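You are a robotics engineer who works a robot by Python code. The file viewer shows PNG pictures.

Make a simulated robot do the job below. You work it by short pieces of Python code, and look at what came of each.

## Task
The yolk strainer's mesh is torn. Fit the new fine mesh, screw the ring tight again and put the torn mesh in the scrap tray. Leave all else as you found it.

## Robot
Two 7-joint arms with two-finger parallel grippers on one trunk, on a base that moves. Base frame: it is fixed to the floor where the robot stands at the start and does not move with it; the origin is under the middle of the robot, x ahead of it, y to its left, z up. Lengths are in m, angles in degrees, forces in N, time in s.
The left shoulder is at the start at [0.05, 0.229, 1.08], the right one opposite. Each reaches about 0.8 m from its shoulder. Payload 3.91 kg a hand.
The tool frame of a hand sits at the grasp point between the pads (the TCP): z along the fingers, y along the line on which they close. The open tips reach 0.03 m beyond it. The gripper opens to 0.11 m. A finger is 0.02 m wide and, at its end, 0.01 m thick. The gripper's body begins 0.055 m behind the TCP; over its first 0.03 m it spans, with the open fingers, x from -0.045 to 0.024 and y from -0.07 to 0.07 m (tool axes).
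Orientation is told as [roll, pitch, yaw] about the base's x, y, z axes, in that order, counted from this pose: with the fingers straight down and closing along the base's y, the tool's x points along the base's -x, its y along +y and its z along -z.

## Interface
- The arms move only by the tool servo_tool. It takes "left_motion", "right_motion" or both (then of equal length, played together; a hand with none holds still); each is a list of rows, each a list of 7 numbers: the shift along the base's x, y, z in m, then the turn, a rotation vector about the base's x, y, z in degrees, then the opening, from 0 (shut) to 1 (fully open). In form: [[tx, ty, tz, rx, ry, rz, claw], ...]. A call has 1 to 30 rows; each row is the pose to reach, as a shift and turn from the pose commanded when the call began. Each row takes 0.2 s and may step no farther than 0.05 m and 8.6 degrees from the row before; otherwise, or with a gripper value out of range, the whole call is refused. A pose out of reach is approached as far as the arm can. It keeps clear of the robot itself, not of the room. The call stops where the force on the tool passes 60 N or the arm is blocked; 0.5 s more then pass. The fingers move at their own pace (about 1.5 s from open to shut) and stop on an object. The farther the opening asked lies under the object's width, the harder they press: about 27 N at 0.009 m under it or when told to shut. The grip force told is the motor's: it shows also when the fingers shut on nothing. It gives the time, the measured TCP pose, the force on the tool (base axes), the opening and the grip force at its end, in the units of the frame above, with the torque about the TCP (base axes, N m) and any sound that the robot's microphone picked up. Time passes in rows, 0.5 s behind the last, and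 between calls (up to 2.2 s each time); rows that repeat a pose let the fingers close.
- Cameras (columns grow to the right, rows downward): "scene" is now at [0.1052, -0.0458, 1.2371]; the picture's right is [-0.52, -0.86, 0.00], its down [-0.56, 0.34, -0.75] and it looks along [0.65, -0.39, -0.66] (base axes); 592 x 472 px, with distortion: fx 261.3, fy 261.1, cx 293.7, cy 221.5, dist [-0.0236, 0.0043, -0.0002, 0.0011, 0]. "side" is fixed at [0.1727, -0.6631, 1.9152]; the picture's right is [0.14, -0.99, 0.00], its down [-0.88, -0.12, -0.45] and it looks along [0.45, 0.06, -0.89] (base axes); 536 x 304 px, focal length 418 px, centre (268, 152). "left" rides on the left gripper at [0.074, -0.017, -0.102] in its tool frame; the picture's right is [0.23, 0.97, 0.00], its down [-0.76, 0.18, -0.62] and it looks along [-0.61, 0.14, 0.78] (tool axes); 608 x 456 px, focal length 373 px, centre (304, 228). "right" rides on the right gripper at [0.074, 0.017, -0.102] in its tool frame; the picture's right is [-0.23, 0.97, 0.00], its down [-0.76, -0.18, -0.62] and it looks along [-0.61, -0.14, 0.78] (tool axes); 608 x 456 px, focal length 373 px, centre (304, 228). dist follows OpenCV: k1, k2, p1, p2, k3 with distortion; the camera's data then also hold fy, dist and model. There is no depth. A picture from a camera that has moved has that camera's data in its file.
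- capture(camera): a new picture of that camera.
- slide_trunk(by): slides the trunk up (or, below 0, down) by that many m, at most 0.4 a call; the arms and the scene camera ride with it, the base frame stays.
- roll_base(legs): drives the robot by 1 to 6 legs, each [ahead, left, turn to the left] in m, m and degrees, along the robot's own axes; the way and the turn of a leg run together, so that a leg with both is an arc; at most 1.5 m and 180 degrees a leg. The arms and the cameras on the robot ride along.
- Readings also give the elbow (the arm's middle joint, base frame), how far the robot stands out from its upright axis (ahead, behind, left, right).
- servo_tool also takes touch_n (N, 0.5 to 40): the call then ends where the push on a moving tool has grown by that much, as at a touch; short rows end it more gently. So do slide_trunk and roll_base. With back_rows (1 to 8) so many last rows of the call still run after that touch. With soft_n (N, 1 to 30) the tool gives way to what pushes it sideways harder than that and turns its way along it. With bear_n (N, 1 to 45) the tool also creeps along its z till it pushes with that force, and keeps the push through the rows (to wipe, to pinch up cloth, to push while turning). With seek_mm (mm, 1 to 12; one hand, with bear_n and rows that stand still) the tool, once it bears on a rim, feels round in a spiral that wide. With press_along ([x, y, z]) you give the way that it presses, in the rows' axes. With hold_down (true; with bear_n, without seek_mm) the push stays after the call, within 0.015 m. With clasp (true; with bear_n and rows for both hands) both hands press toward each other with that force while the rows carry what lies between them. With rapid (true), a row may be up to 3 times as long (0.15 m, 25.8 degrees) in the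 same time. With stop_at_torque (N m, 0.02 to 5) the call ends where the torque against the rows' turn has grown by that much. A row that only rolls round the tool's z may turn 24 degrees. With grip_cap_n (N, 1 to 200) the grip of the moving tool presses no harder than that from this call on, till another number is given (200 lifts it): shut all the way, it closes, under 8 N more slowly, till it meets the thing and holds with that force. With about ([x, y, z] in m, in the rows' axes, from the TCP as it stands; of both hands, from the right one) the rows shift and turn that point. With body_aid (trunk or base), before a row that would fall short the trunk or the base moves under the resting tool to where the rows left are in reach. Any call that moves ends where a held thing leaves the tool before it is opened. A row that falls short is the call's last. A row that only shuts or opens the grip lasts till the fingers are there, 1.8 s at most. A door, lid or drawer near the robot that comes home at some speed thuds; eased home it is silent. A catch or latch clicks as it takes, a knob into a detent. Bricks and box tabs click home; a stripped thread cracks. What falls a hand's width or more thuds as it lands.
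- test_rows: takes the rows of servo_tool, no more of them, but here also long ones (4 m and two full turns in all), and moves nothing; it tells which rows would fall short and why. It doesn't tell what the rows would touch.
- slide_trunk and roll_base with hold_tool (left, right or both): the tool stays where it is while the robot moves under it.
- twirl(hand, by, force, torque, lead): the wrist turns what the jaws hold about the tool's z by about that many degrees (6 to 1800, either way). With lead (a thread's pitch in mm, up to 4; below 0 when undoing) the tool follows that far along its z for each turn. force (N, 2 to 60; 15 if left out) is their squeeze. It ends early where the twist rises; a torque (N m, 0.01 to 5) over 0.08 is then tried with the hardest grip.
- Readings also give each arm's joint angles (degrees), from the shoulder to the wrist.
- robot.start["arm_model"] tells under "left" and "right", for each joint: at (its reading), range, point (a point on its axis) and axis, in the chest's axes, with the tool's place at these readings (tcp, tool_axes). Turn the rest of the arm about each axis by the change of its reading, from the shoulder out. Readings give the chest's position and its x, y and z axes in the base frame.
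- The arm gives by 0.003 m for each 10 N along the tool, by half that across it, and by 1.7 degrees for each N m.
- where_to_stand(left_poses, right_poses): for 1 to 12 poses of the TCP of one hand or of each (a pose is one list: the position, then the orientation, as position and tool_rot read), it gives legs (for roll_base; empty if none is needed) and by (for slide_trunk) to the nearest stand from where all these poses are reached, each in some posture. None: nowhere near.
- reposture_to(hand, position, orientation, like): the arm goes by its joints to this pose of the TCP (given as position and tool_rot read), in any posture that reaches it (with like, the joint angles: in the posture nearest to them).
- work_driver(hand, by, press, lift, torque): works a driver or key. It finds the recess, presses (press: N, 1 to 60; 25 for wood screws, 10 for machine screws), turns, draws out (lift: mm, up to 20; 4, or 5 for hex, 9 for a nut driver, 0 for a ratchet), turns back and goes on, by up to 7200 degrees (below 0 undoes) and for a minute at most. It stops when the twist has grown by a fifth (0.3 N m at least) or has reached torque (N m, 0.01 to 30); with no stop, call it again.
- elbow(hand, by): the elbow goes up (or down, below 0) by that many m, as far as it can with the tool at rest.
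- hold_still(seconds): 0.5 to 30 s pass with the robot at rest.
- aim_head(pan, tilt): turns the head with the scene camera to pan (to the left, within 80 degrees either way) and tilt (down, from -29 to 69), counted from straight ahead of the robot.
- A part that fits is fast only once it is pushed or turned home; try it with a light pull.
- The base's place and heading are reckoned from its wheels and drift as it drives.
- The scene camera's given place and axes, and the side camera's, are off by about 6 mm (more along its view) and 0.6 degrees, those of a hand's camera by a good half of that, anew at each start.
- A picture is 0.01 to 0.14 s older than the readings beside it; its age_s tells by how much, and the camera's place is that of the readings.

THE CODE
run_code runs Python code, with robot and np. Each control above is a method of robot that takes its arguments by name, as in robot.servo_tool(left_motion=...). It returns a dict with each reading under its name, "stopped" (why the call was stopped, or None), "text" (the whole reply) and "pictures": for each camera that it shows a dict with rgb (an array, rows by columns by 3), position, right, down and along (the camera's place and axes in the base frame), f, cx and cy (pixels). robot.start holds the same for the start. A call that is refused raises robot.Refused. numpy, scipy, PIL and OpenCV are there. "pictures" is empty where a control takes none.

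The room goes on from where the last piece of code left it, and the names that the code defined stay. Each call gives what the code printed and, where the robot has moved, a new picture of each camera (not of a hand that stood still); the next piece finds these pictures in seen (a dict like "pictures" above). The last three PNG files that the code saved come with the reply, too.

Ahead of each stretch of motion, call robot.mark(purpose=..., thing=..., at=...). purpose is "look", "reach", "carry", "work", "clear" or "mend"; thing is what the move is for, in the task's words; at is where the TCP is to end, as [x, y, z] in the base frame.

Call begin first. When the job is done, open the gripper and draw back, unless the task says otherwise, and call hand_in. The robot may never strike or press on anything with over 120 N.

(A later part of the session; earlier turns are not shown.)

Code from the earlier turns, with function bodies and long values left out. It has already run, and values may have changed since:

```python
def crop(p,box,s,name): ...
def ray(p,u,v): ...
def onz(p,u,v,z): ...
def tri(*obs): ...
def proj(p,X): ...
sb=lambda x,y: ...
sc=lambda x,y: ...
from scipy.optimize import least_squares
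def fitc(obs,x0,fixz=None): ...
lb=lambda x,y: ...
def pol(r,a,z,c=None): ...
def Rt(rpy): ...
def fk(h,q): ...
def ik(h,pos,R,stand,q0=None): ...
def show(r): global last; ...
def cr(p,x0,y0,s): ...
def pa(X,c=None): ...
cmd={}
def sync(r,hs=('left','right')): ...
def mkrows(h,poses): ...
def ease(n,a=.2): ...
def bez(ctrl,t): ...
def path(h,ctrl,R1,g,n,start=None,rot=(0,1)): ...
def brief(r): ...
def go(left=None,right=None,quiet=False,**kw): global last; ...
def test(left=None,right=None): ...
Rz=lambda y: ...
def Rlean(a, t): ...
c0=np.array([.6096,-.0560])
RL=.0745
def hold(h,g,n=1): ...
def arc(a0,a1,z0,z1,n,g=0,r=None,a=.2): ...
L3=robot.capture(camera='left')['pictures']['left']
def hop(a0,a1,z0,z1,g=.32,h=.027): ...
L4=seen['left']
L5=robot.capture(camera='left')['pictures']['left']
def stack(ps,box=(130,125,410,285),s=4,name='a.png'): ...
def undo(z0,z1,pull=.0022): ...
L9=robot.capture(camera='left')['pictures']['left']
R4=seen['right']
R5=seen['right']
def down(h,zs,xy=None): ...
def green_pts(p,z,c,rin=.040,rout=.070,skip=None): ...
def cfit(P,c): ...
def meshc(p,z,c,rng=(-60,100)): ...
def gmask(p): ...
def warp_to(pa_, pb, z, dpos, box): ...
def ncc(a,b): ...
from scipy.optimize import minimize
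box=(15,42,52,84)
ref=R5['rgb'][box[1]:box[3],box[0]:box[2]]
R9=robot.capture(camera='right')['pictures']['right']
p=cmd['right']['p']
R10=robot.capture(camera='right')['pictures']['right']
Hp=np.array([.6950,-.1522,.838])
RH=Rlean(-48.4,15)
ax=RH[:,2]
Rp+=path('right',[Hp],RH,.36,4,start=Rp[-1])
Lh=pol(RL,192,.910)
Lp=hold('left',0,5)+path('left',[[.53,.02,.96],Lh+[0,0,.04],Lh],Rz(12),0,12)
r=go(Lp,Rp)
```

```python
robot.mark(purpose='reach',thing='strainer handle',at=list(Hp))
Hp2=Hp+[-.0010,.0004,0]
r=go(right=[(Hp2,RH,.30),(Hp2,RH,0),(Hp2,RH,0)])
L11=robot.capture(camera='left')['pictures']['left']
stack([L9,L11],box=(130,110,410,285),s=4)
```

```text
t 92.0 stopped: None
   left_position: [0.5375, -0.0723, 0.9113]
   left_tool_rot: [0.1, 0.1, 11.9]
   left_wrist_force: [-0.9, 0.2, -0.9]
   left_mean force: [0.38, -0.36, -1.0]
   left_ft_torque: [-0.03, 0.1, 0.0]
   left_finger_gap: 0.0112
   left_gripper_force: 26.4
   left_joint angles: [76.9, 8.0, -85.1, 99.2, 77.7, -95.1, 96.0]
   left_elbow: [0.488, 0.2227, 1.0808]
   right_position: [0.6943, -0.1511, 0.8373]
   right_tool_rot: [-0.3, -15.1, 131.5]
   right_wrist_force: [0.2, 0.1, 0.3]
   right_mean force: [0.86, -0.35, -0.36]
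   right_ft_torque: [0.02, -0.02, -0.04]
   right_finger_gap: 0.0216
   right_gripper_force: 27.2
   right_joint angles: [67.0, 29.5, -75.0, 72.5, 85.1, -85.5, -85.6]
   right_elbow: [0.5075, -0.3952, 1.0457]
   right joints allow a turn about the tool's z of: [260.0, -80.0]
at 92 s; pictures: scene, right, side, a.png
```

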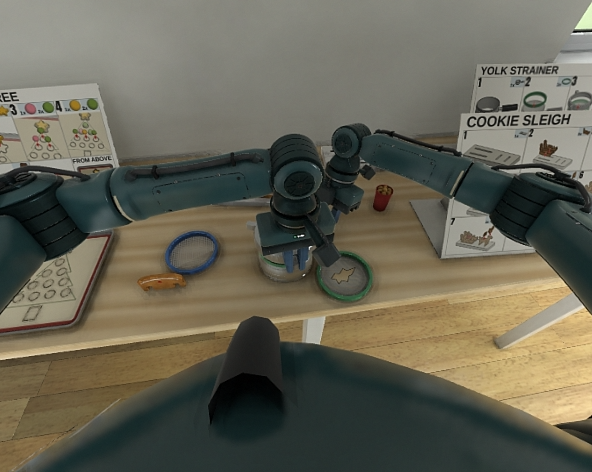

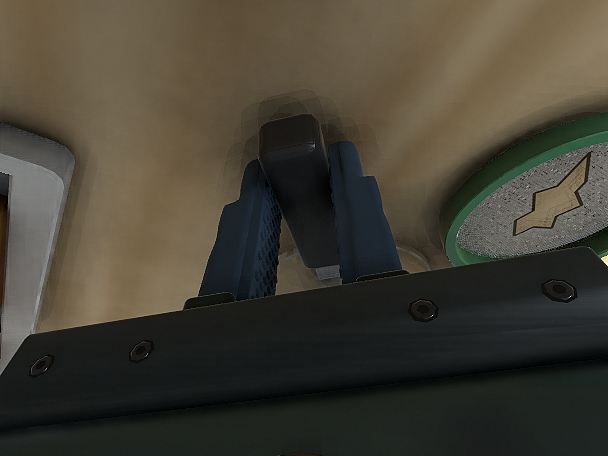

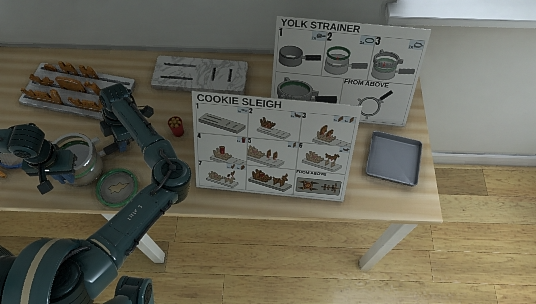

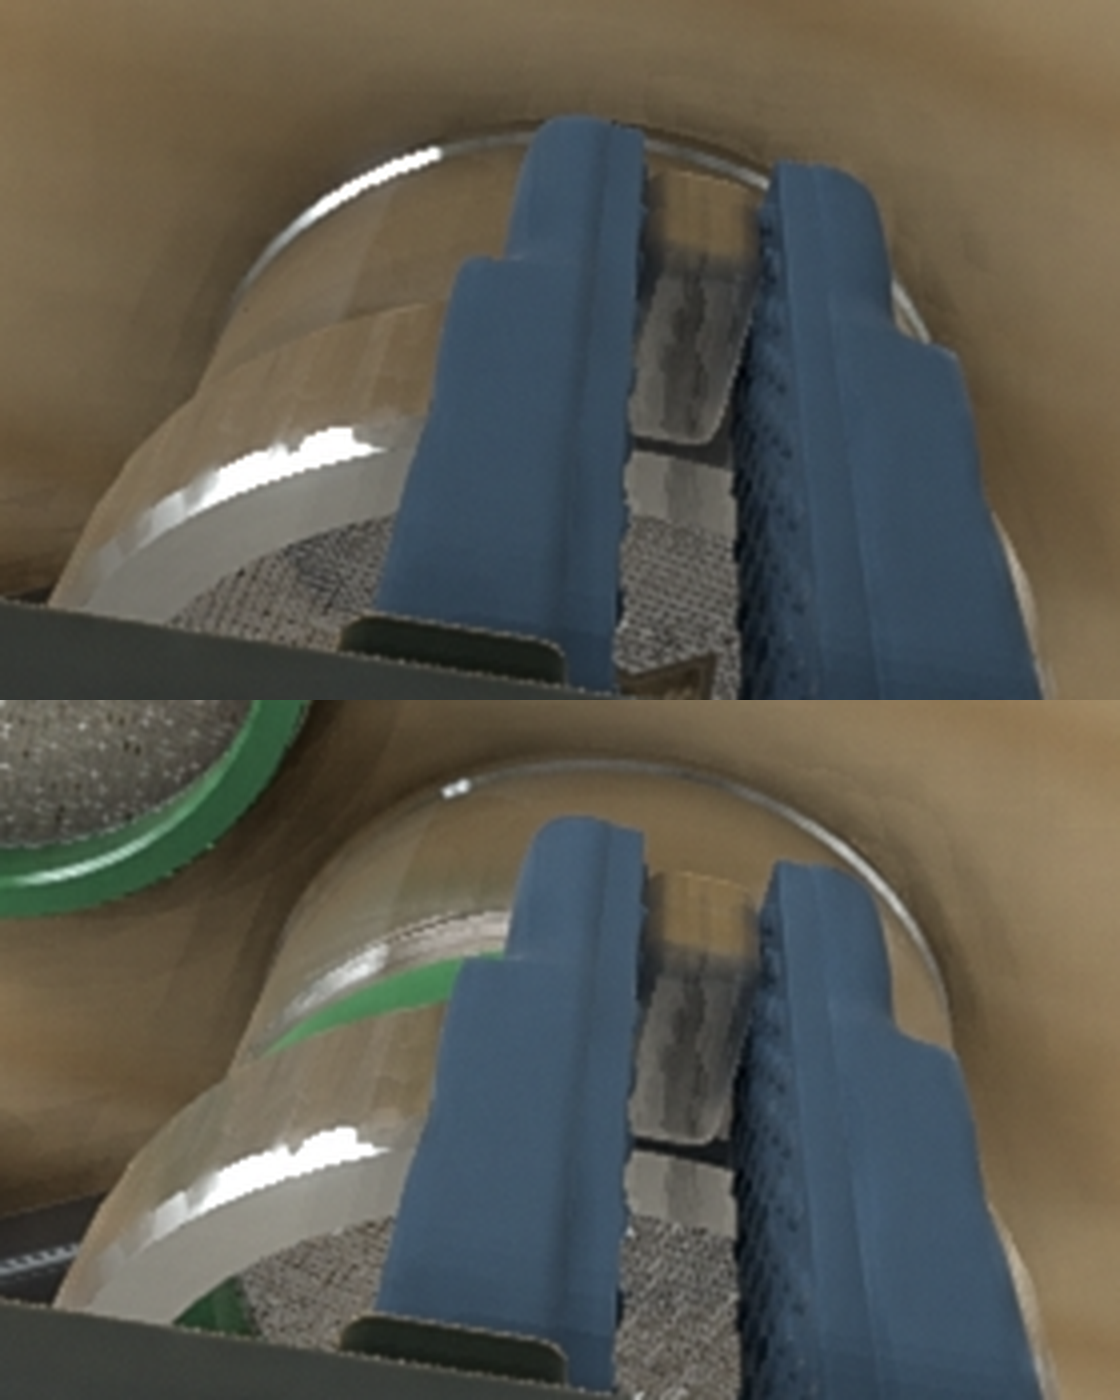

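```python
def nominal(p,z):
    q=dict(L9);q['rgb']=p['rgb'];q['position']=L9['position']+[0,0,z-.888];return q
def foot(p,pts,oy):
    f=cr(p,130,110,4)
    P=np.array([onz(*f(x,y-oy),.803)[:2] for x,y in pts])
    r=least_squares(lambda x:np.hypot(*(P-x).T)-.0578,[.61,-.056]);r2_=cfit(P,[.61,-.056])
    return r.x.round(4),r2_
p9=[(245,283),(290,229),(340,196),(390,170),(435,154),(490,143),(680,153),(720,165),(765,184),(900,295),(925,332)]
p11=[(410,806),(457,788),(520,772),(600,765),(680,772),(760,797),(830,838),(890,897),(930,965)]
print(foot(nominal(L9,.888),p9,0))
for z in (.910,.911): print(z,foot(nominal(L11,z),p11,700))
print(L9['position'],L11['position'],L9['along'],L11['along'])
print(foot(L11,p11,700))
```

```text
(array([ 0.6086, -0.0582]), (array([ 0.6105, -0.0575,  0.0595]), np.float64(0.0001)))
0.91 (array([ 0.6065, -0.0555]), (array([ 0.6064, -0.0554,  0.0578]), np.float64(0.0002)))
0.911 (array([ 0.6068, -0.0553]), (array([ 0.6071, -0.0552,  0.058 ]), np.float64(0.0002)))
[ 0.4675 -0.1045  0.9892] [ 0.4687 -0.1046  1.0117] [ 0.5625  0.2669 -0.7826] [ 0.5632  0.2641 -0.783 ]
(array([ 0.608 , -0.0562]), (array([ 0.608 , -0.0561,  0.0578]), np.float64(0.0002)))
at 92 s; pictures: none, as the robot has not moved
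```

```python
robot.mark(purpose='carry',thing='ring',at=list(pol(RL,192,.885)))
off=np.array([-.0022,.0022,0])
r=go(left=[(pol(RL,192,z)+off*k,Rz(12),0) for z,k in ((.908,.6),(.905,1),(.903,1))])
L12=robot.capture(camera='left')['pictures']['left']
from scipy.ndimage import map_coordinates, gaussian_filter
def foot_auto(p,z,c):
    q=nominal(p,z);g=gaussian_filter(p['rgb'][...,2].astype(float)-.6*p['rgb'][...,0],.6)
    P=[]
    for a in np.arange(140,246,2.):
        rs=np.arange(.053,.063,.0001)
        X=np.stack([c[0]+rs*np.cos(np.radians(a)),c[1]+rs*np.sin(np.radians(a)),np.full_like(rs,.803)],1)
        uv=proj(q,X)
        if any(((255<u<294 and v>136) or (317<u<357 and v>147) or (290<u<320 and v>150)) for u,v in uv[25:75:10]): continue
        v=map_coordinates(g,[uv[:,1],uv[:,0]],order=1);i=np.argmax(v)
        if v[i]-np.median(v)>8 and 5<i<len(rs)-5: P.append(X[i,:2])
    P=np.array(P)
    r=least_squares(lambda x:np.hypot(*(P-x).T)-.0578,c,loss='soft_l1',f_scale=.0003)
    return r.x.round(4),len(P),np.abs(r.fun).mean().round(4)
for n,p,z in (('L3',L3,.8807),('L5',L5,.882),('L9',L9,.888),('L11',L11,.9108),('L12',L12,r['left_position'][2])): print(n,foot_auto(p,z,[.608,-.057]))
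stack([L9,L12],box=(130,110,410,285),s=4)
```

```text
t 93.0 stopped: None
   left_position: [0.5349, -0.07, 0.9024]
   left_tool_rot: [0.1, 0.1, 11.9]
   left_wrist_force: [-0.4, -0.7, -1.7]
   left_ft_torque: [-0.04, 0.12, -0.02]
   left_finger_gap: 0.0112
   left_gripper_force: 27.4
   left_joint angles: [76.1, 8.4, -85.8, 99.5, 76.9, -94.5, 96.1]
   left_elbow: [0.4829, 0.2275, 1.0755]
   right_position: [0.6942, -0.1511, 0.8373]
   right_tool_rot: [-0.3, -15.1, 131.5]
   right_wrist_force: [1.0, 0.2, -0.4]
   right_ft_torque: [0.02, 0.01, -0.03]
   right_finger_gap: 0.0215
   right_gripper_force: 26.7
   right_joint angles: [67.0, 29.5, -75.0, 72.5, 85.1, -85.5, -85.5]
   right_elbow: [0.5075, -0.3952, 1.0457]
   left joints allow a turn about the tool's z of: [270.0, -80.0]
L3 (array([ 0.6077, -0.0586]), 15, np.float64(0.0001))
L5 (array([ 0.6077, -0.0586]), 15, np.float64(0.0001))
L9 (array([ 0.6089, -0.0584]), 16, np.float64(0.0001))
L11 (array([ 0.6068, -0.0549]), 31, np.float64(0.0003))
L12 (array([ 0.6083, -0.0567]), 16, np.float64(0.0001))
at 93 s; pictures: scene, left, side, a.png
```

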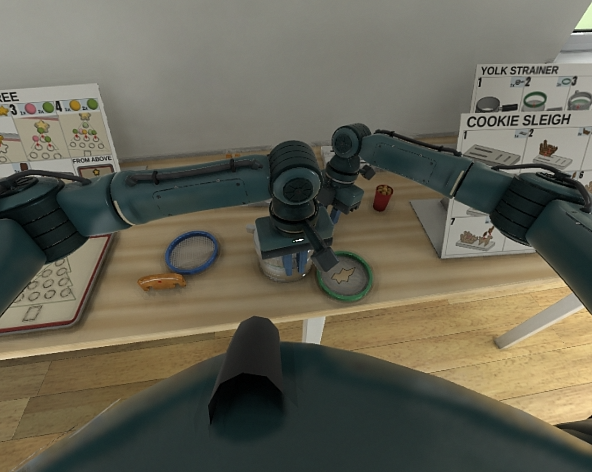

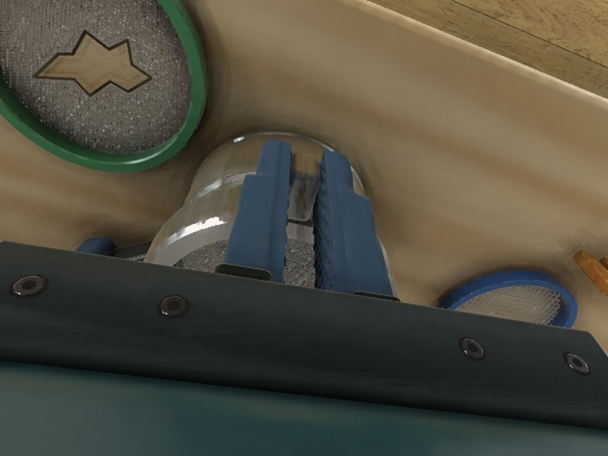

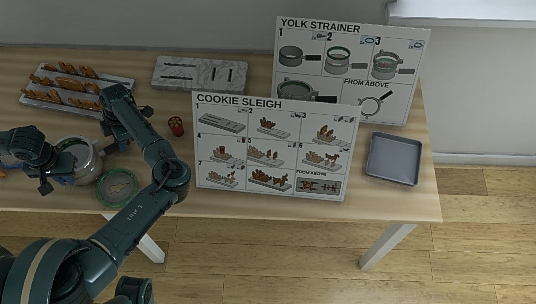

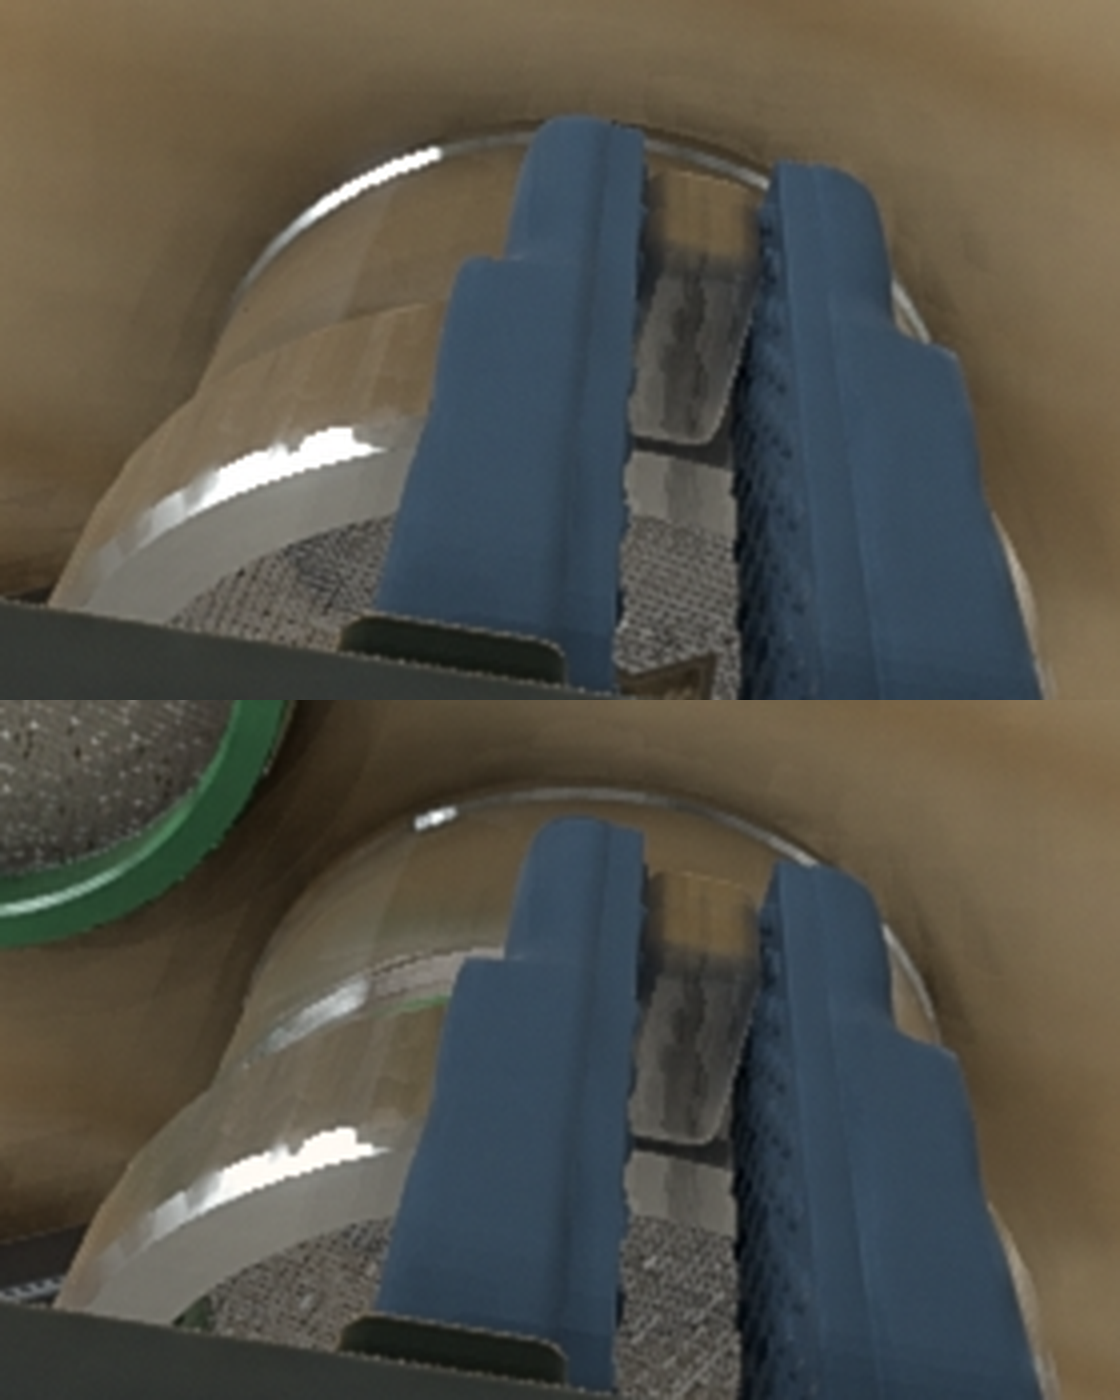

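```python
off=np.array([-.0022,.0034,0])
r=go(left=[(pol(RL,192,z)+off,Rz(12),0) for z in [.9025,.901,.899,.897,.895,.893,.891,.889,.8875,.886,.885,.884,.883,.882]],touch_n=4)
L13=robot.capture(camera='left')['pictures']['left']
print(foot_auto(L13,r['left_position'][2],[.608,-.057]))
stack([L9,L13],box=(130,110,410,285),s=4)
```

```text
t 96.3 stopped: stopped in row 14 (left hand): the force on the tool changed by as much as was asked; the commanded pose now lies on the row's line, as far along as the tool got
   left_position: [0.5346, -0.0703, 0.8856]
   left_tool_rot: [0.1, -0.2, 11.9]
   left_wrist_force: [-0.7, -0.2, 0.6]
   left_ft_torque: [-0.11, -0.16, -0.01]
   left_finger_gap: 0.0112
   left_gripper_force: 26.5
   left_joint angles: [74.4, 8.7, -87.2, 99.3, 74.7, -92.9, 95.7]
   left_elbow: [0.484, 0.2256, 1.0662]
   right_position: [0.6939, -0.1507, 0.8373]
   right_tool_rot: [-0.3, -15.0, 131.6]
   right_wrist_force: [0.3, 0.2, 1.1]
   right_ft_torque: [0.04, 0.04, 0.03]
   right_finger_gap: 0.0215
   right_gripper_force: 27.0
   right_joint angles: [67.0, 29.5, -75.0, 72.6, 85.0, -85.5, -85.5]
   right_elbow: [0.5075, -0.3952, 1.0457]
   left joints allow a turn about the tool's z of: [270.0, -80.0]
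   stopped in row 14 (left hand): the force on the tool changed by as much as was asked; the commanded pose now lies on the row's line, as far along as the tool got
(array([ 0.6104, -0.0597]), 10, np.float64(0.0003))
at 96 s; pictures: scene, left, side, a.png
```

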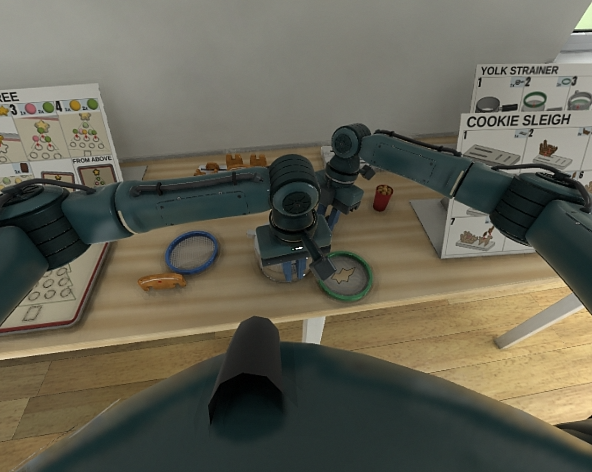

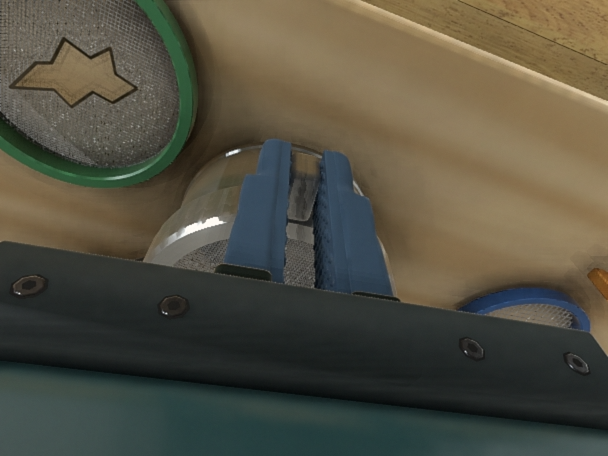

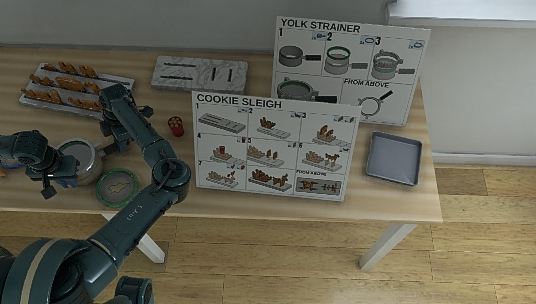

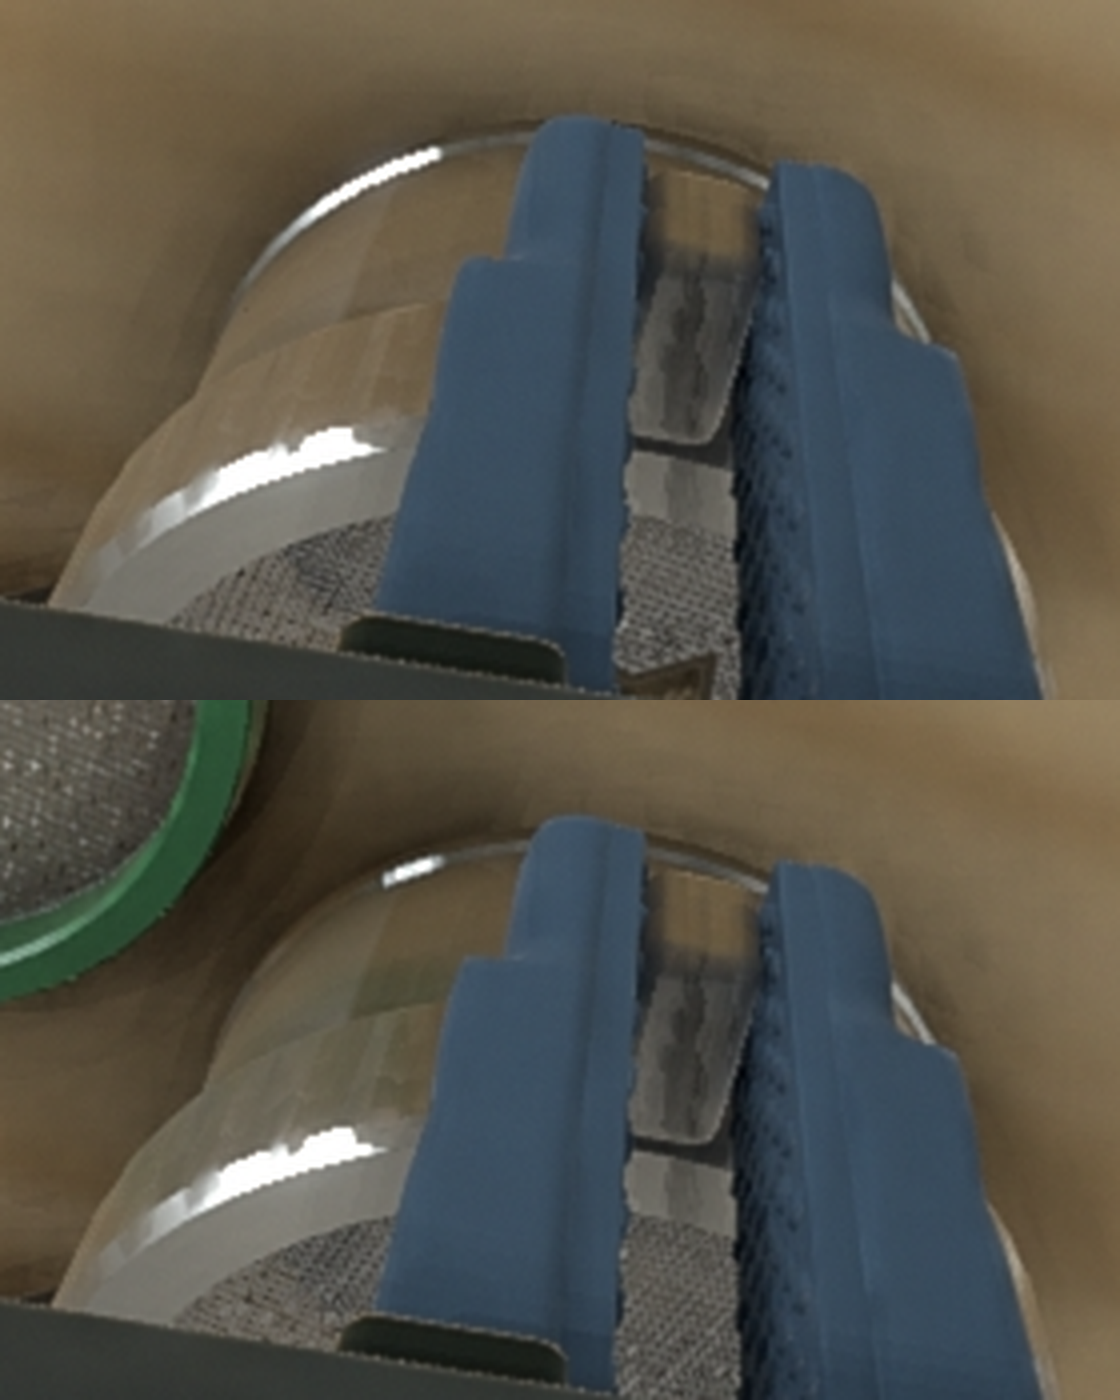

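```python
cmd['left']=dict(p=pol(RL,192,.8852)+off,R=Rz(12),g=0)
c_old=c0.copy();c0=c0+[-.0005,.0008]
o2=cmd['left']['p']-pol(RL,192,.8852)
ps=arc(192,72,.8846,.8836,20)
ps=[(p+o2*max(0,1-(i+1)/8),R,g) for i,(p,R,g) in enumerate(ps)]
robot.mark(purpose='work',thing='ring',at=list(ps[-1][0]))
r=go(left=ps,stop_at_torque=.6)
L14=robot.capture(camera='left')['pictures']['left'];C14=robot.capture(camera='scene')['pictures']['scene']
stack([L4,L14],box=(130,110,410,285),s=4);crop(C14,(235,195,345,295),8,'b.png')
```

```text
t 100.7 stopped: None
   left_position: [0.6322, 0.0163, 0.8845]
   left_tool_rot: [-0.1, 0.3, -108.2]
   left_wrist_force: [-0.6, 4.2, 1.7]
   left_ft_torque: [0.18, -0.03, -0.12]
   left_finger_gap: 0.0112
   left_gripper_force: 26.9
   left_joint angles: [81.7, 17.2, -92.0, 85.6, 82.2, -85.2, -45.4]
   left_elbow: [0.4772, 0.2747, 1.1055]
   right_position: [0.6951, -0.1538, 0.8379]
   right_tool_rot: [-0.1, -15.0, 131.6]
   right_wrist_force: [1.5, -3.5, -0.2]
   right_ft_torque: [0.09, -0.08, 0.11]
   right_finger_gap: 0.0215
   right_gripper_force: 27.0
   right_joint angles: [67.1, 29.5, -75.1, 72.4, 85.1, -85.7, -85.7]
   right_elbow: [0.5075, -0.3952, 1.0457]
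   left joints allow a turn about the tool's z of: [120.0, -220.0]
at 101 s; pictures: scene, left, side, a.png, b.png
```

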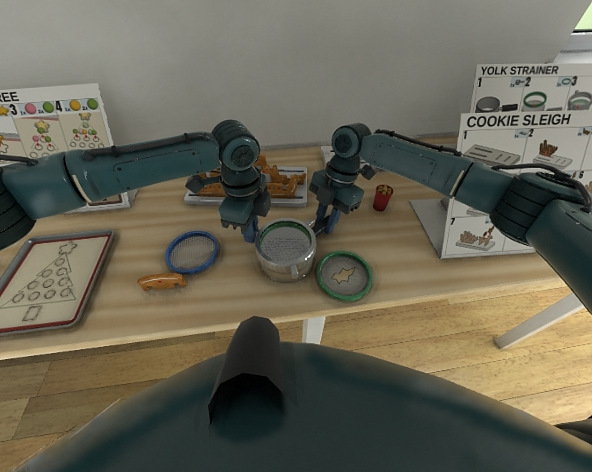

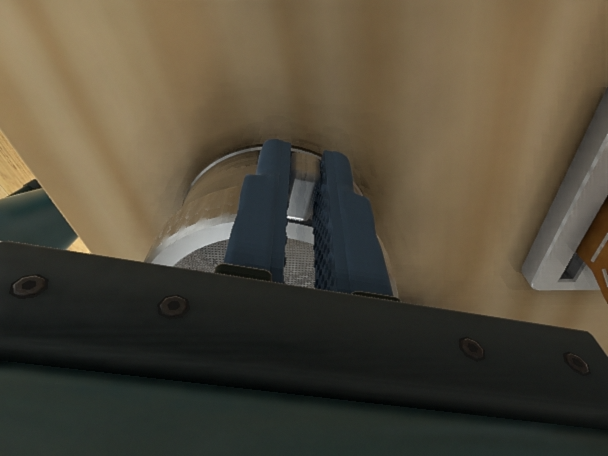

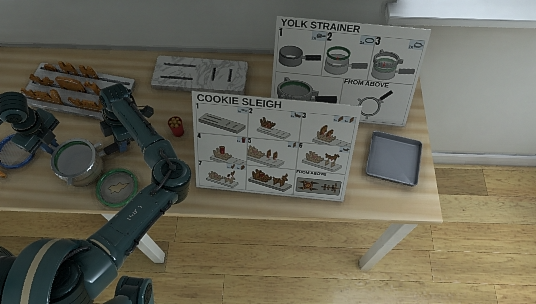

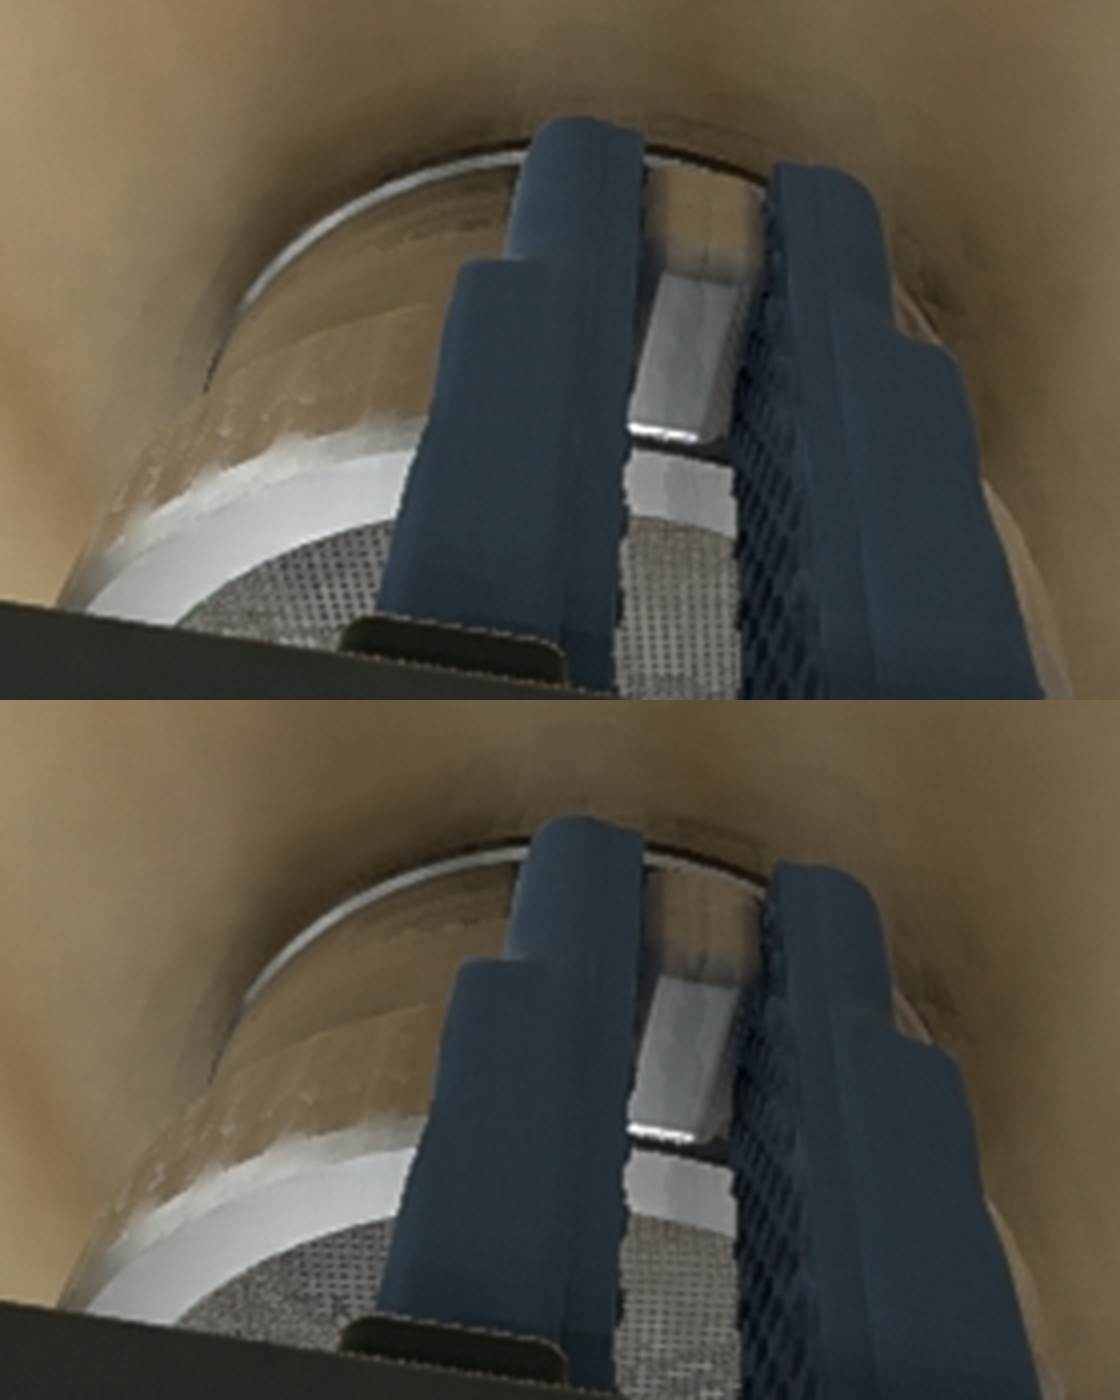

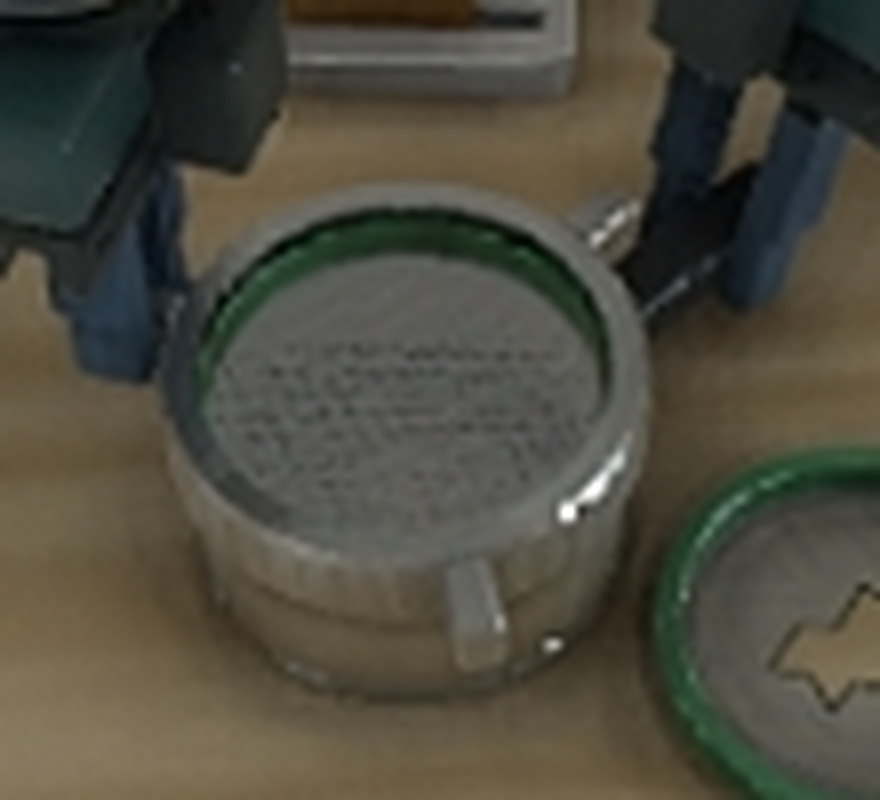

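```python
c0=c0+[0,.0008]
def drag(r,a):
    F=np.array(r['left_wrist_force']);d=pol(RL,a,0)[:2]-c0
    Fr=np.array(r['right_wrist_force']);e=np.array(r['right_position'][:2])-c0
    return round(r['left_ft_torque'][2]+d[0]*F[1]-d[1]*F[0],2),round(r['right_ft_torque'][2]+e[0]*Fr[1]-e[1]*Fr[0],2)
def regrip(z0,a0=72,a1=192):
    robot.mark(purpose='reach',thing='ring lug',at=list(pol(RL,a1,z0)))
    ps=hop(a0,a1,z0,z0)
    r=go(ps+[(ps[-1][0],ps[-1][1],0)],quiet=True)
    print('grip',r['stopped'],r['left_finger_gap'],r['left_gripper_force'],r['left_wrist_force'],r['left_position'])
    return (not r['stopped']) and .009<r['left_finger_gap']<.013
def doup(z0,z1):
    if not regrip(z0): return
    robot.mark(purpose='work',thing='ring',at=list(pol(RL,72,z1)))
    r=go(arc(192,72,z0,z1,19),stop_at_torque=.6);print('drag',drag(r,72));return r
r=doup(.8840,.8824)
L15=robot.capture(camera='left')['pictures']['left'];C15=robot.capture(camera='scene')['pictures']['scene']
stack([L14,L15],box=(130,110,410,285),s=4);crop(C15,(235,195,345,295),8,'b.png')
```

```text
grip None 0.0113 27.0 [0.1, 0.4, -0.7] [0.5371, -0.0711, 0.8841]
t 110.3 stopped: None
   left_position: [0.6318, 0.016, 0.8832]
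   left_tool_rot: [0.1, 0.0, -108.3]
   left_wrist_force: [-2.3, 0.7, 3.4]
   left_ft_torque: [-0.02, 0.19, -0.03]
   left_finger_gap: 0.0112
   left_gripper_force: 27.2
   left_joint angles: [82.4, 17.2, -93.4, 85.6, 83.0, -83.8, -45.4]
   left_elbow: [0.4779, 0.2681, 1.1103]
   right_position: [0.695, -0.1514, 0.8382]
   right_tool_rot: [-0.2, -14.9, 131.3]
   right_wrist_force: [1.8, -1.1, 0.7]
   right_ft_torque: [-0.08, -0.02, -0.09]
   right_finger_gap: 0.0215
   right_gripper_force: 27.1
   right_joint angles: [67.0, 29.4, -75.1, 72.4, 85.0, -85.5, -85.3]
   right_elbow: [0.5097, -0.3952, 1.0438]
   left joints allow a turn about the tool's z of: [120.0, -220.0]
drag (np.float64(0.15), np.float64(-0.01))
at 110 s; pictures: scene, side, a.png, b.png
```

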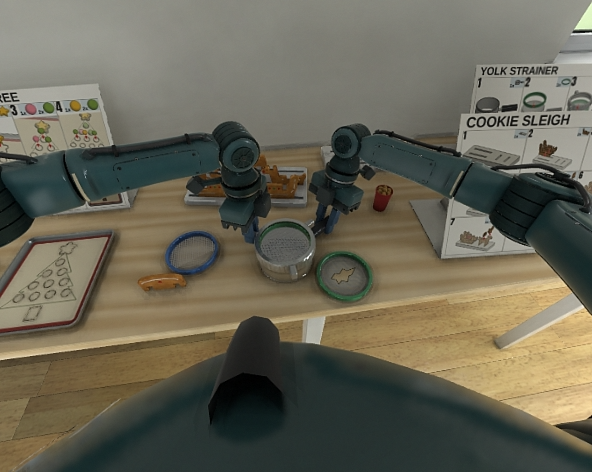

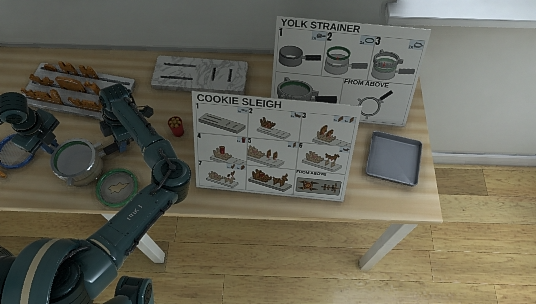

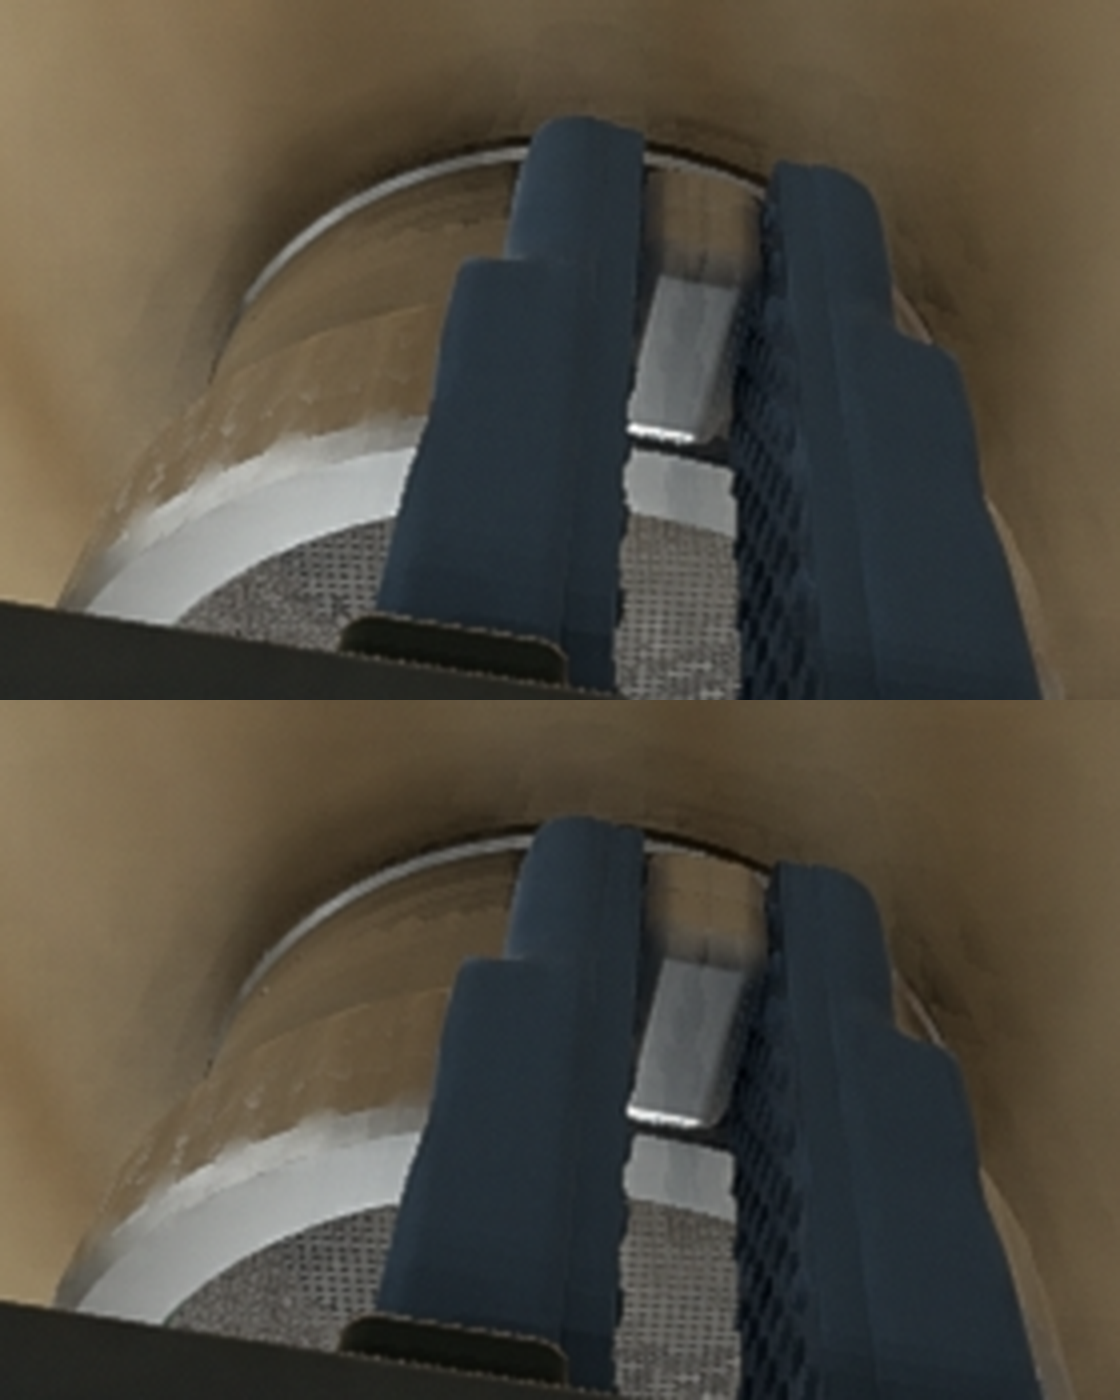

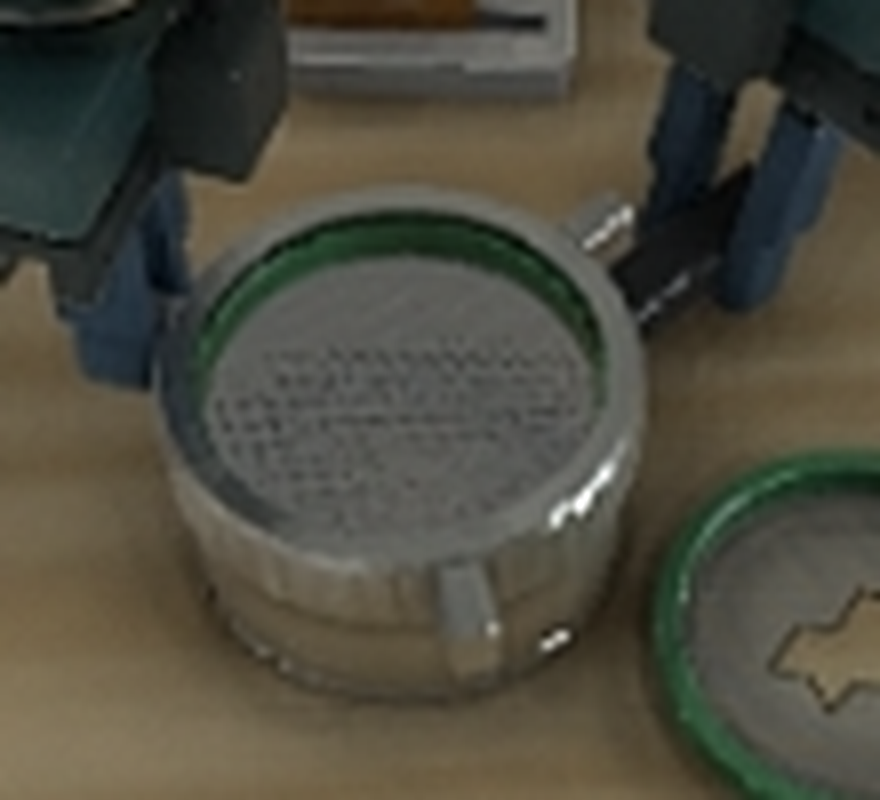

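```python
c0=c0+[-.0006,.0002]
r=doup(.8828,.8815)
L16=robot.capture(camera='left')['pictures']['left']
if r and not r['stopped'] and abs(drag(r,72)[0])<.35 and abs(r['left_wrist_force'][2])<6:
    r=doup(.8817,.8805)
L17=robot.capture(camera='left')['pictures']['left'];C17=robot.capture(camera='scene')['pictures']['scene']
stack([L4,L17],box=(130,110,410,285),s=4);crop(C17,(235,195,345,295),8,'b.png')
```

```text
grip None 0.0113 27.2 [0.3, 0.1, 0.4] [0.5363, -0.0706, 0.8821]
t 119.9 stopped: None
   left_position: [0.6318, 0.0153, 0.8822]
   left_tool_rot: [0.0, 0.3, -108.1]
   left_wrist_force: [-0.3, 2.8, 1.1]
   left_ft_torque: [0.04, 0.0, 0.0]
   left_finger_gap: 0.0112
   left_gripper_force: 27.0
   left_joint angles: [83.5, 17.2, -95.2, 85.8, 84.1, -82.7, -44.8]
   left_elbow: [0.4793, 0.2712, 1.1132]
   right_position: [0.695, -0.1515, 0.8381]
   right_tool_rot: [-0.1, -15.0, 131.7]
   right_wrist_force: [1.0, -2.5, 0.2]
   right_ft_torque: [-0.1, -0.03, 0.08]
   right_finger_gap: 0.0215
   right_gripper_force: 26.9
   right_joint angles: [67.0, 29.4, -75.1, 72.4, 85.1, -85.5, -85.7]
   right_elbow: [0.5116, -0.3957, 1.0459]
   left joints allow a turn about the tool's z of: [120.0, -220.0]
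drag (np.float64(0.09), np.float64(-0.04))
grip None 0.0112 27.3 [0.2, 0.9, 0.3] [0.5344, -0.0707, 0.8818]
t 129.5 stopped: None
   left_position: [0.6321, 0.0151, 0.8817]
   left_tool_rot: [-0.1, 0.3, -108.1]
   left_wrist_force: [0.4, 3.7, 0.1]
   left_ft_torque: [0.15, -0.04, 0.0]
   left_finger_gap: 0.0112
   left_gripper_force: 27.1
   left_joint angles: [85.6, 17.0, -97.4, 85.8, 86.2, -81.3, -44.6]
   left_elbow: [0.4815, 0.2712, 1.1197]
   right_position: [0.6949, -0.1515, 0.8382]
   right_tool_rot: [0.0, -14.9, 131.6]
   right_wrist_force: [0.2, -2.1, 0.6]
   right_ft_torque: [-0.08, -0.01, 0.08]
   right_finger_gap: 0.0215
   right_gripper_force: 27.1
   right_joint angles: [67.3, 29.5, -75.0, 72.7, 85.2, -85.9, -85.4]
   right_elbow: [0.5088, -0.3967, 1.0419]
   left joints allow a turn about the tool's z of: [120.0, -220.0]
drag (np.float64(0.06), np.float64(-0.08))
at 130 s; pictures: scene, side, a.png, b.png
```

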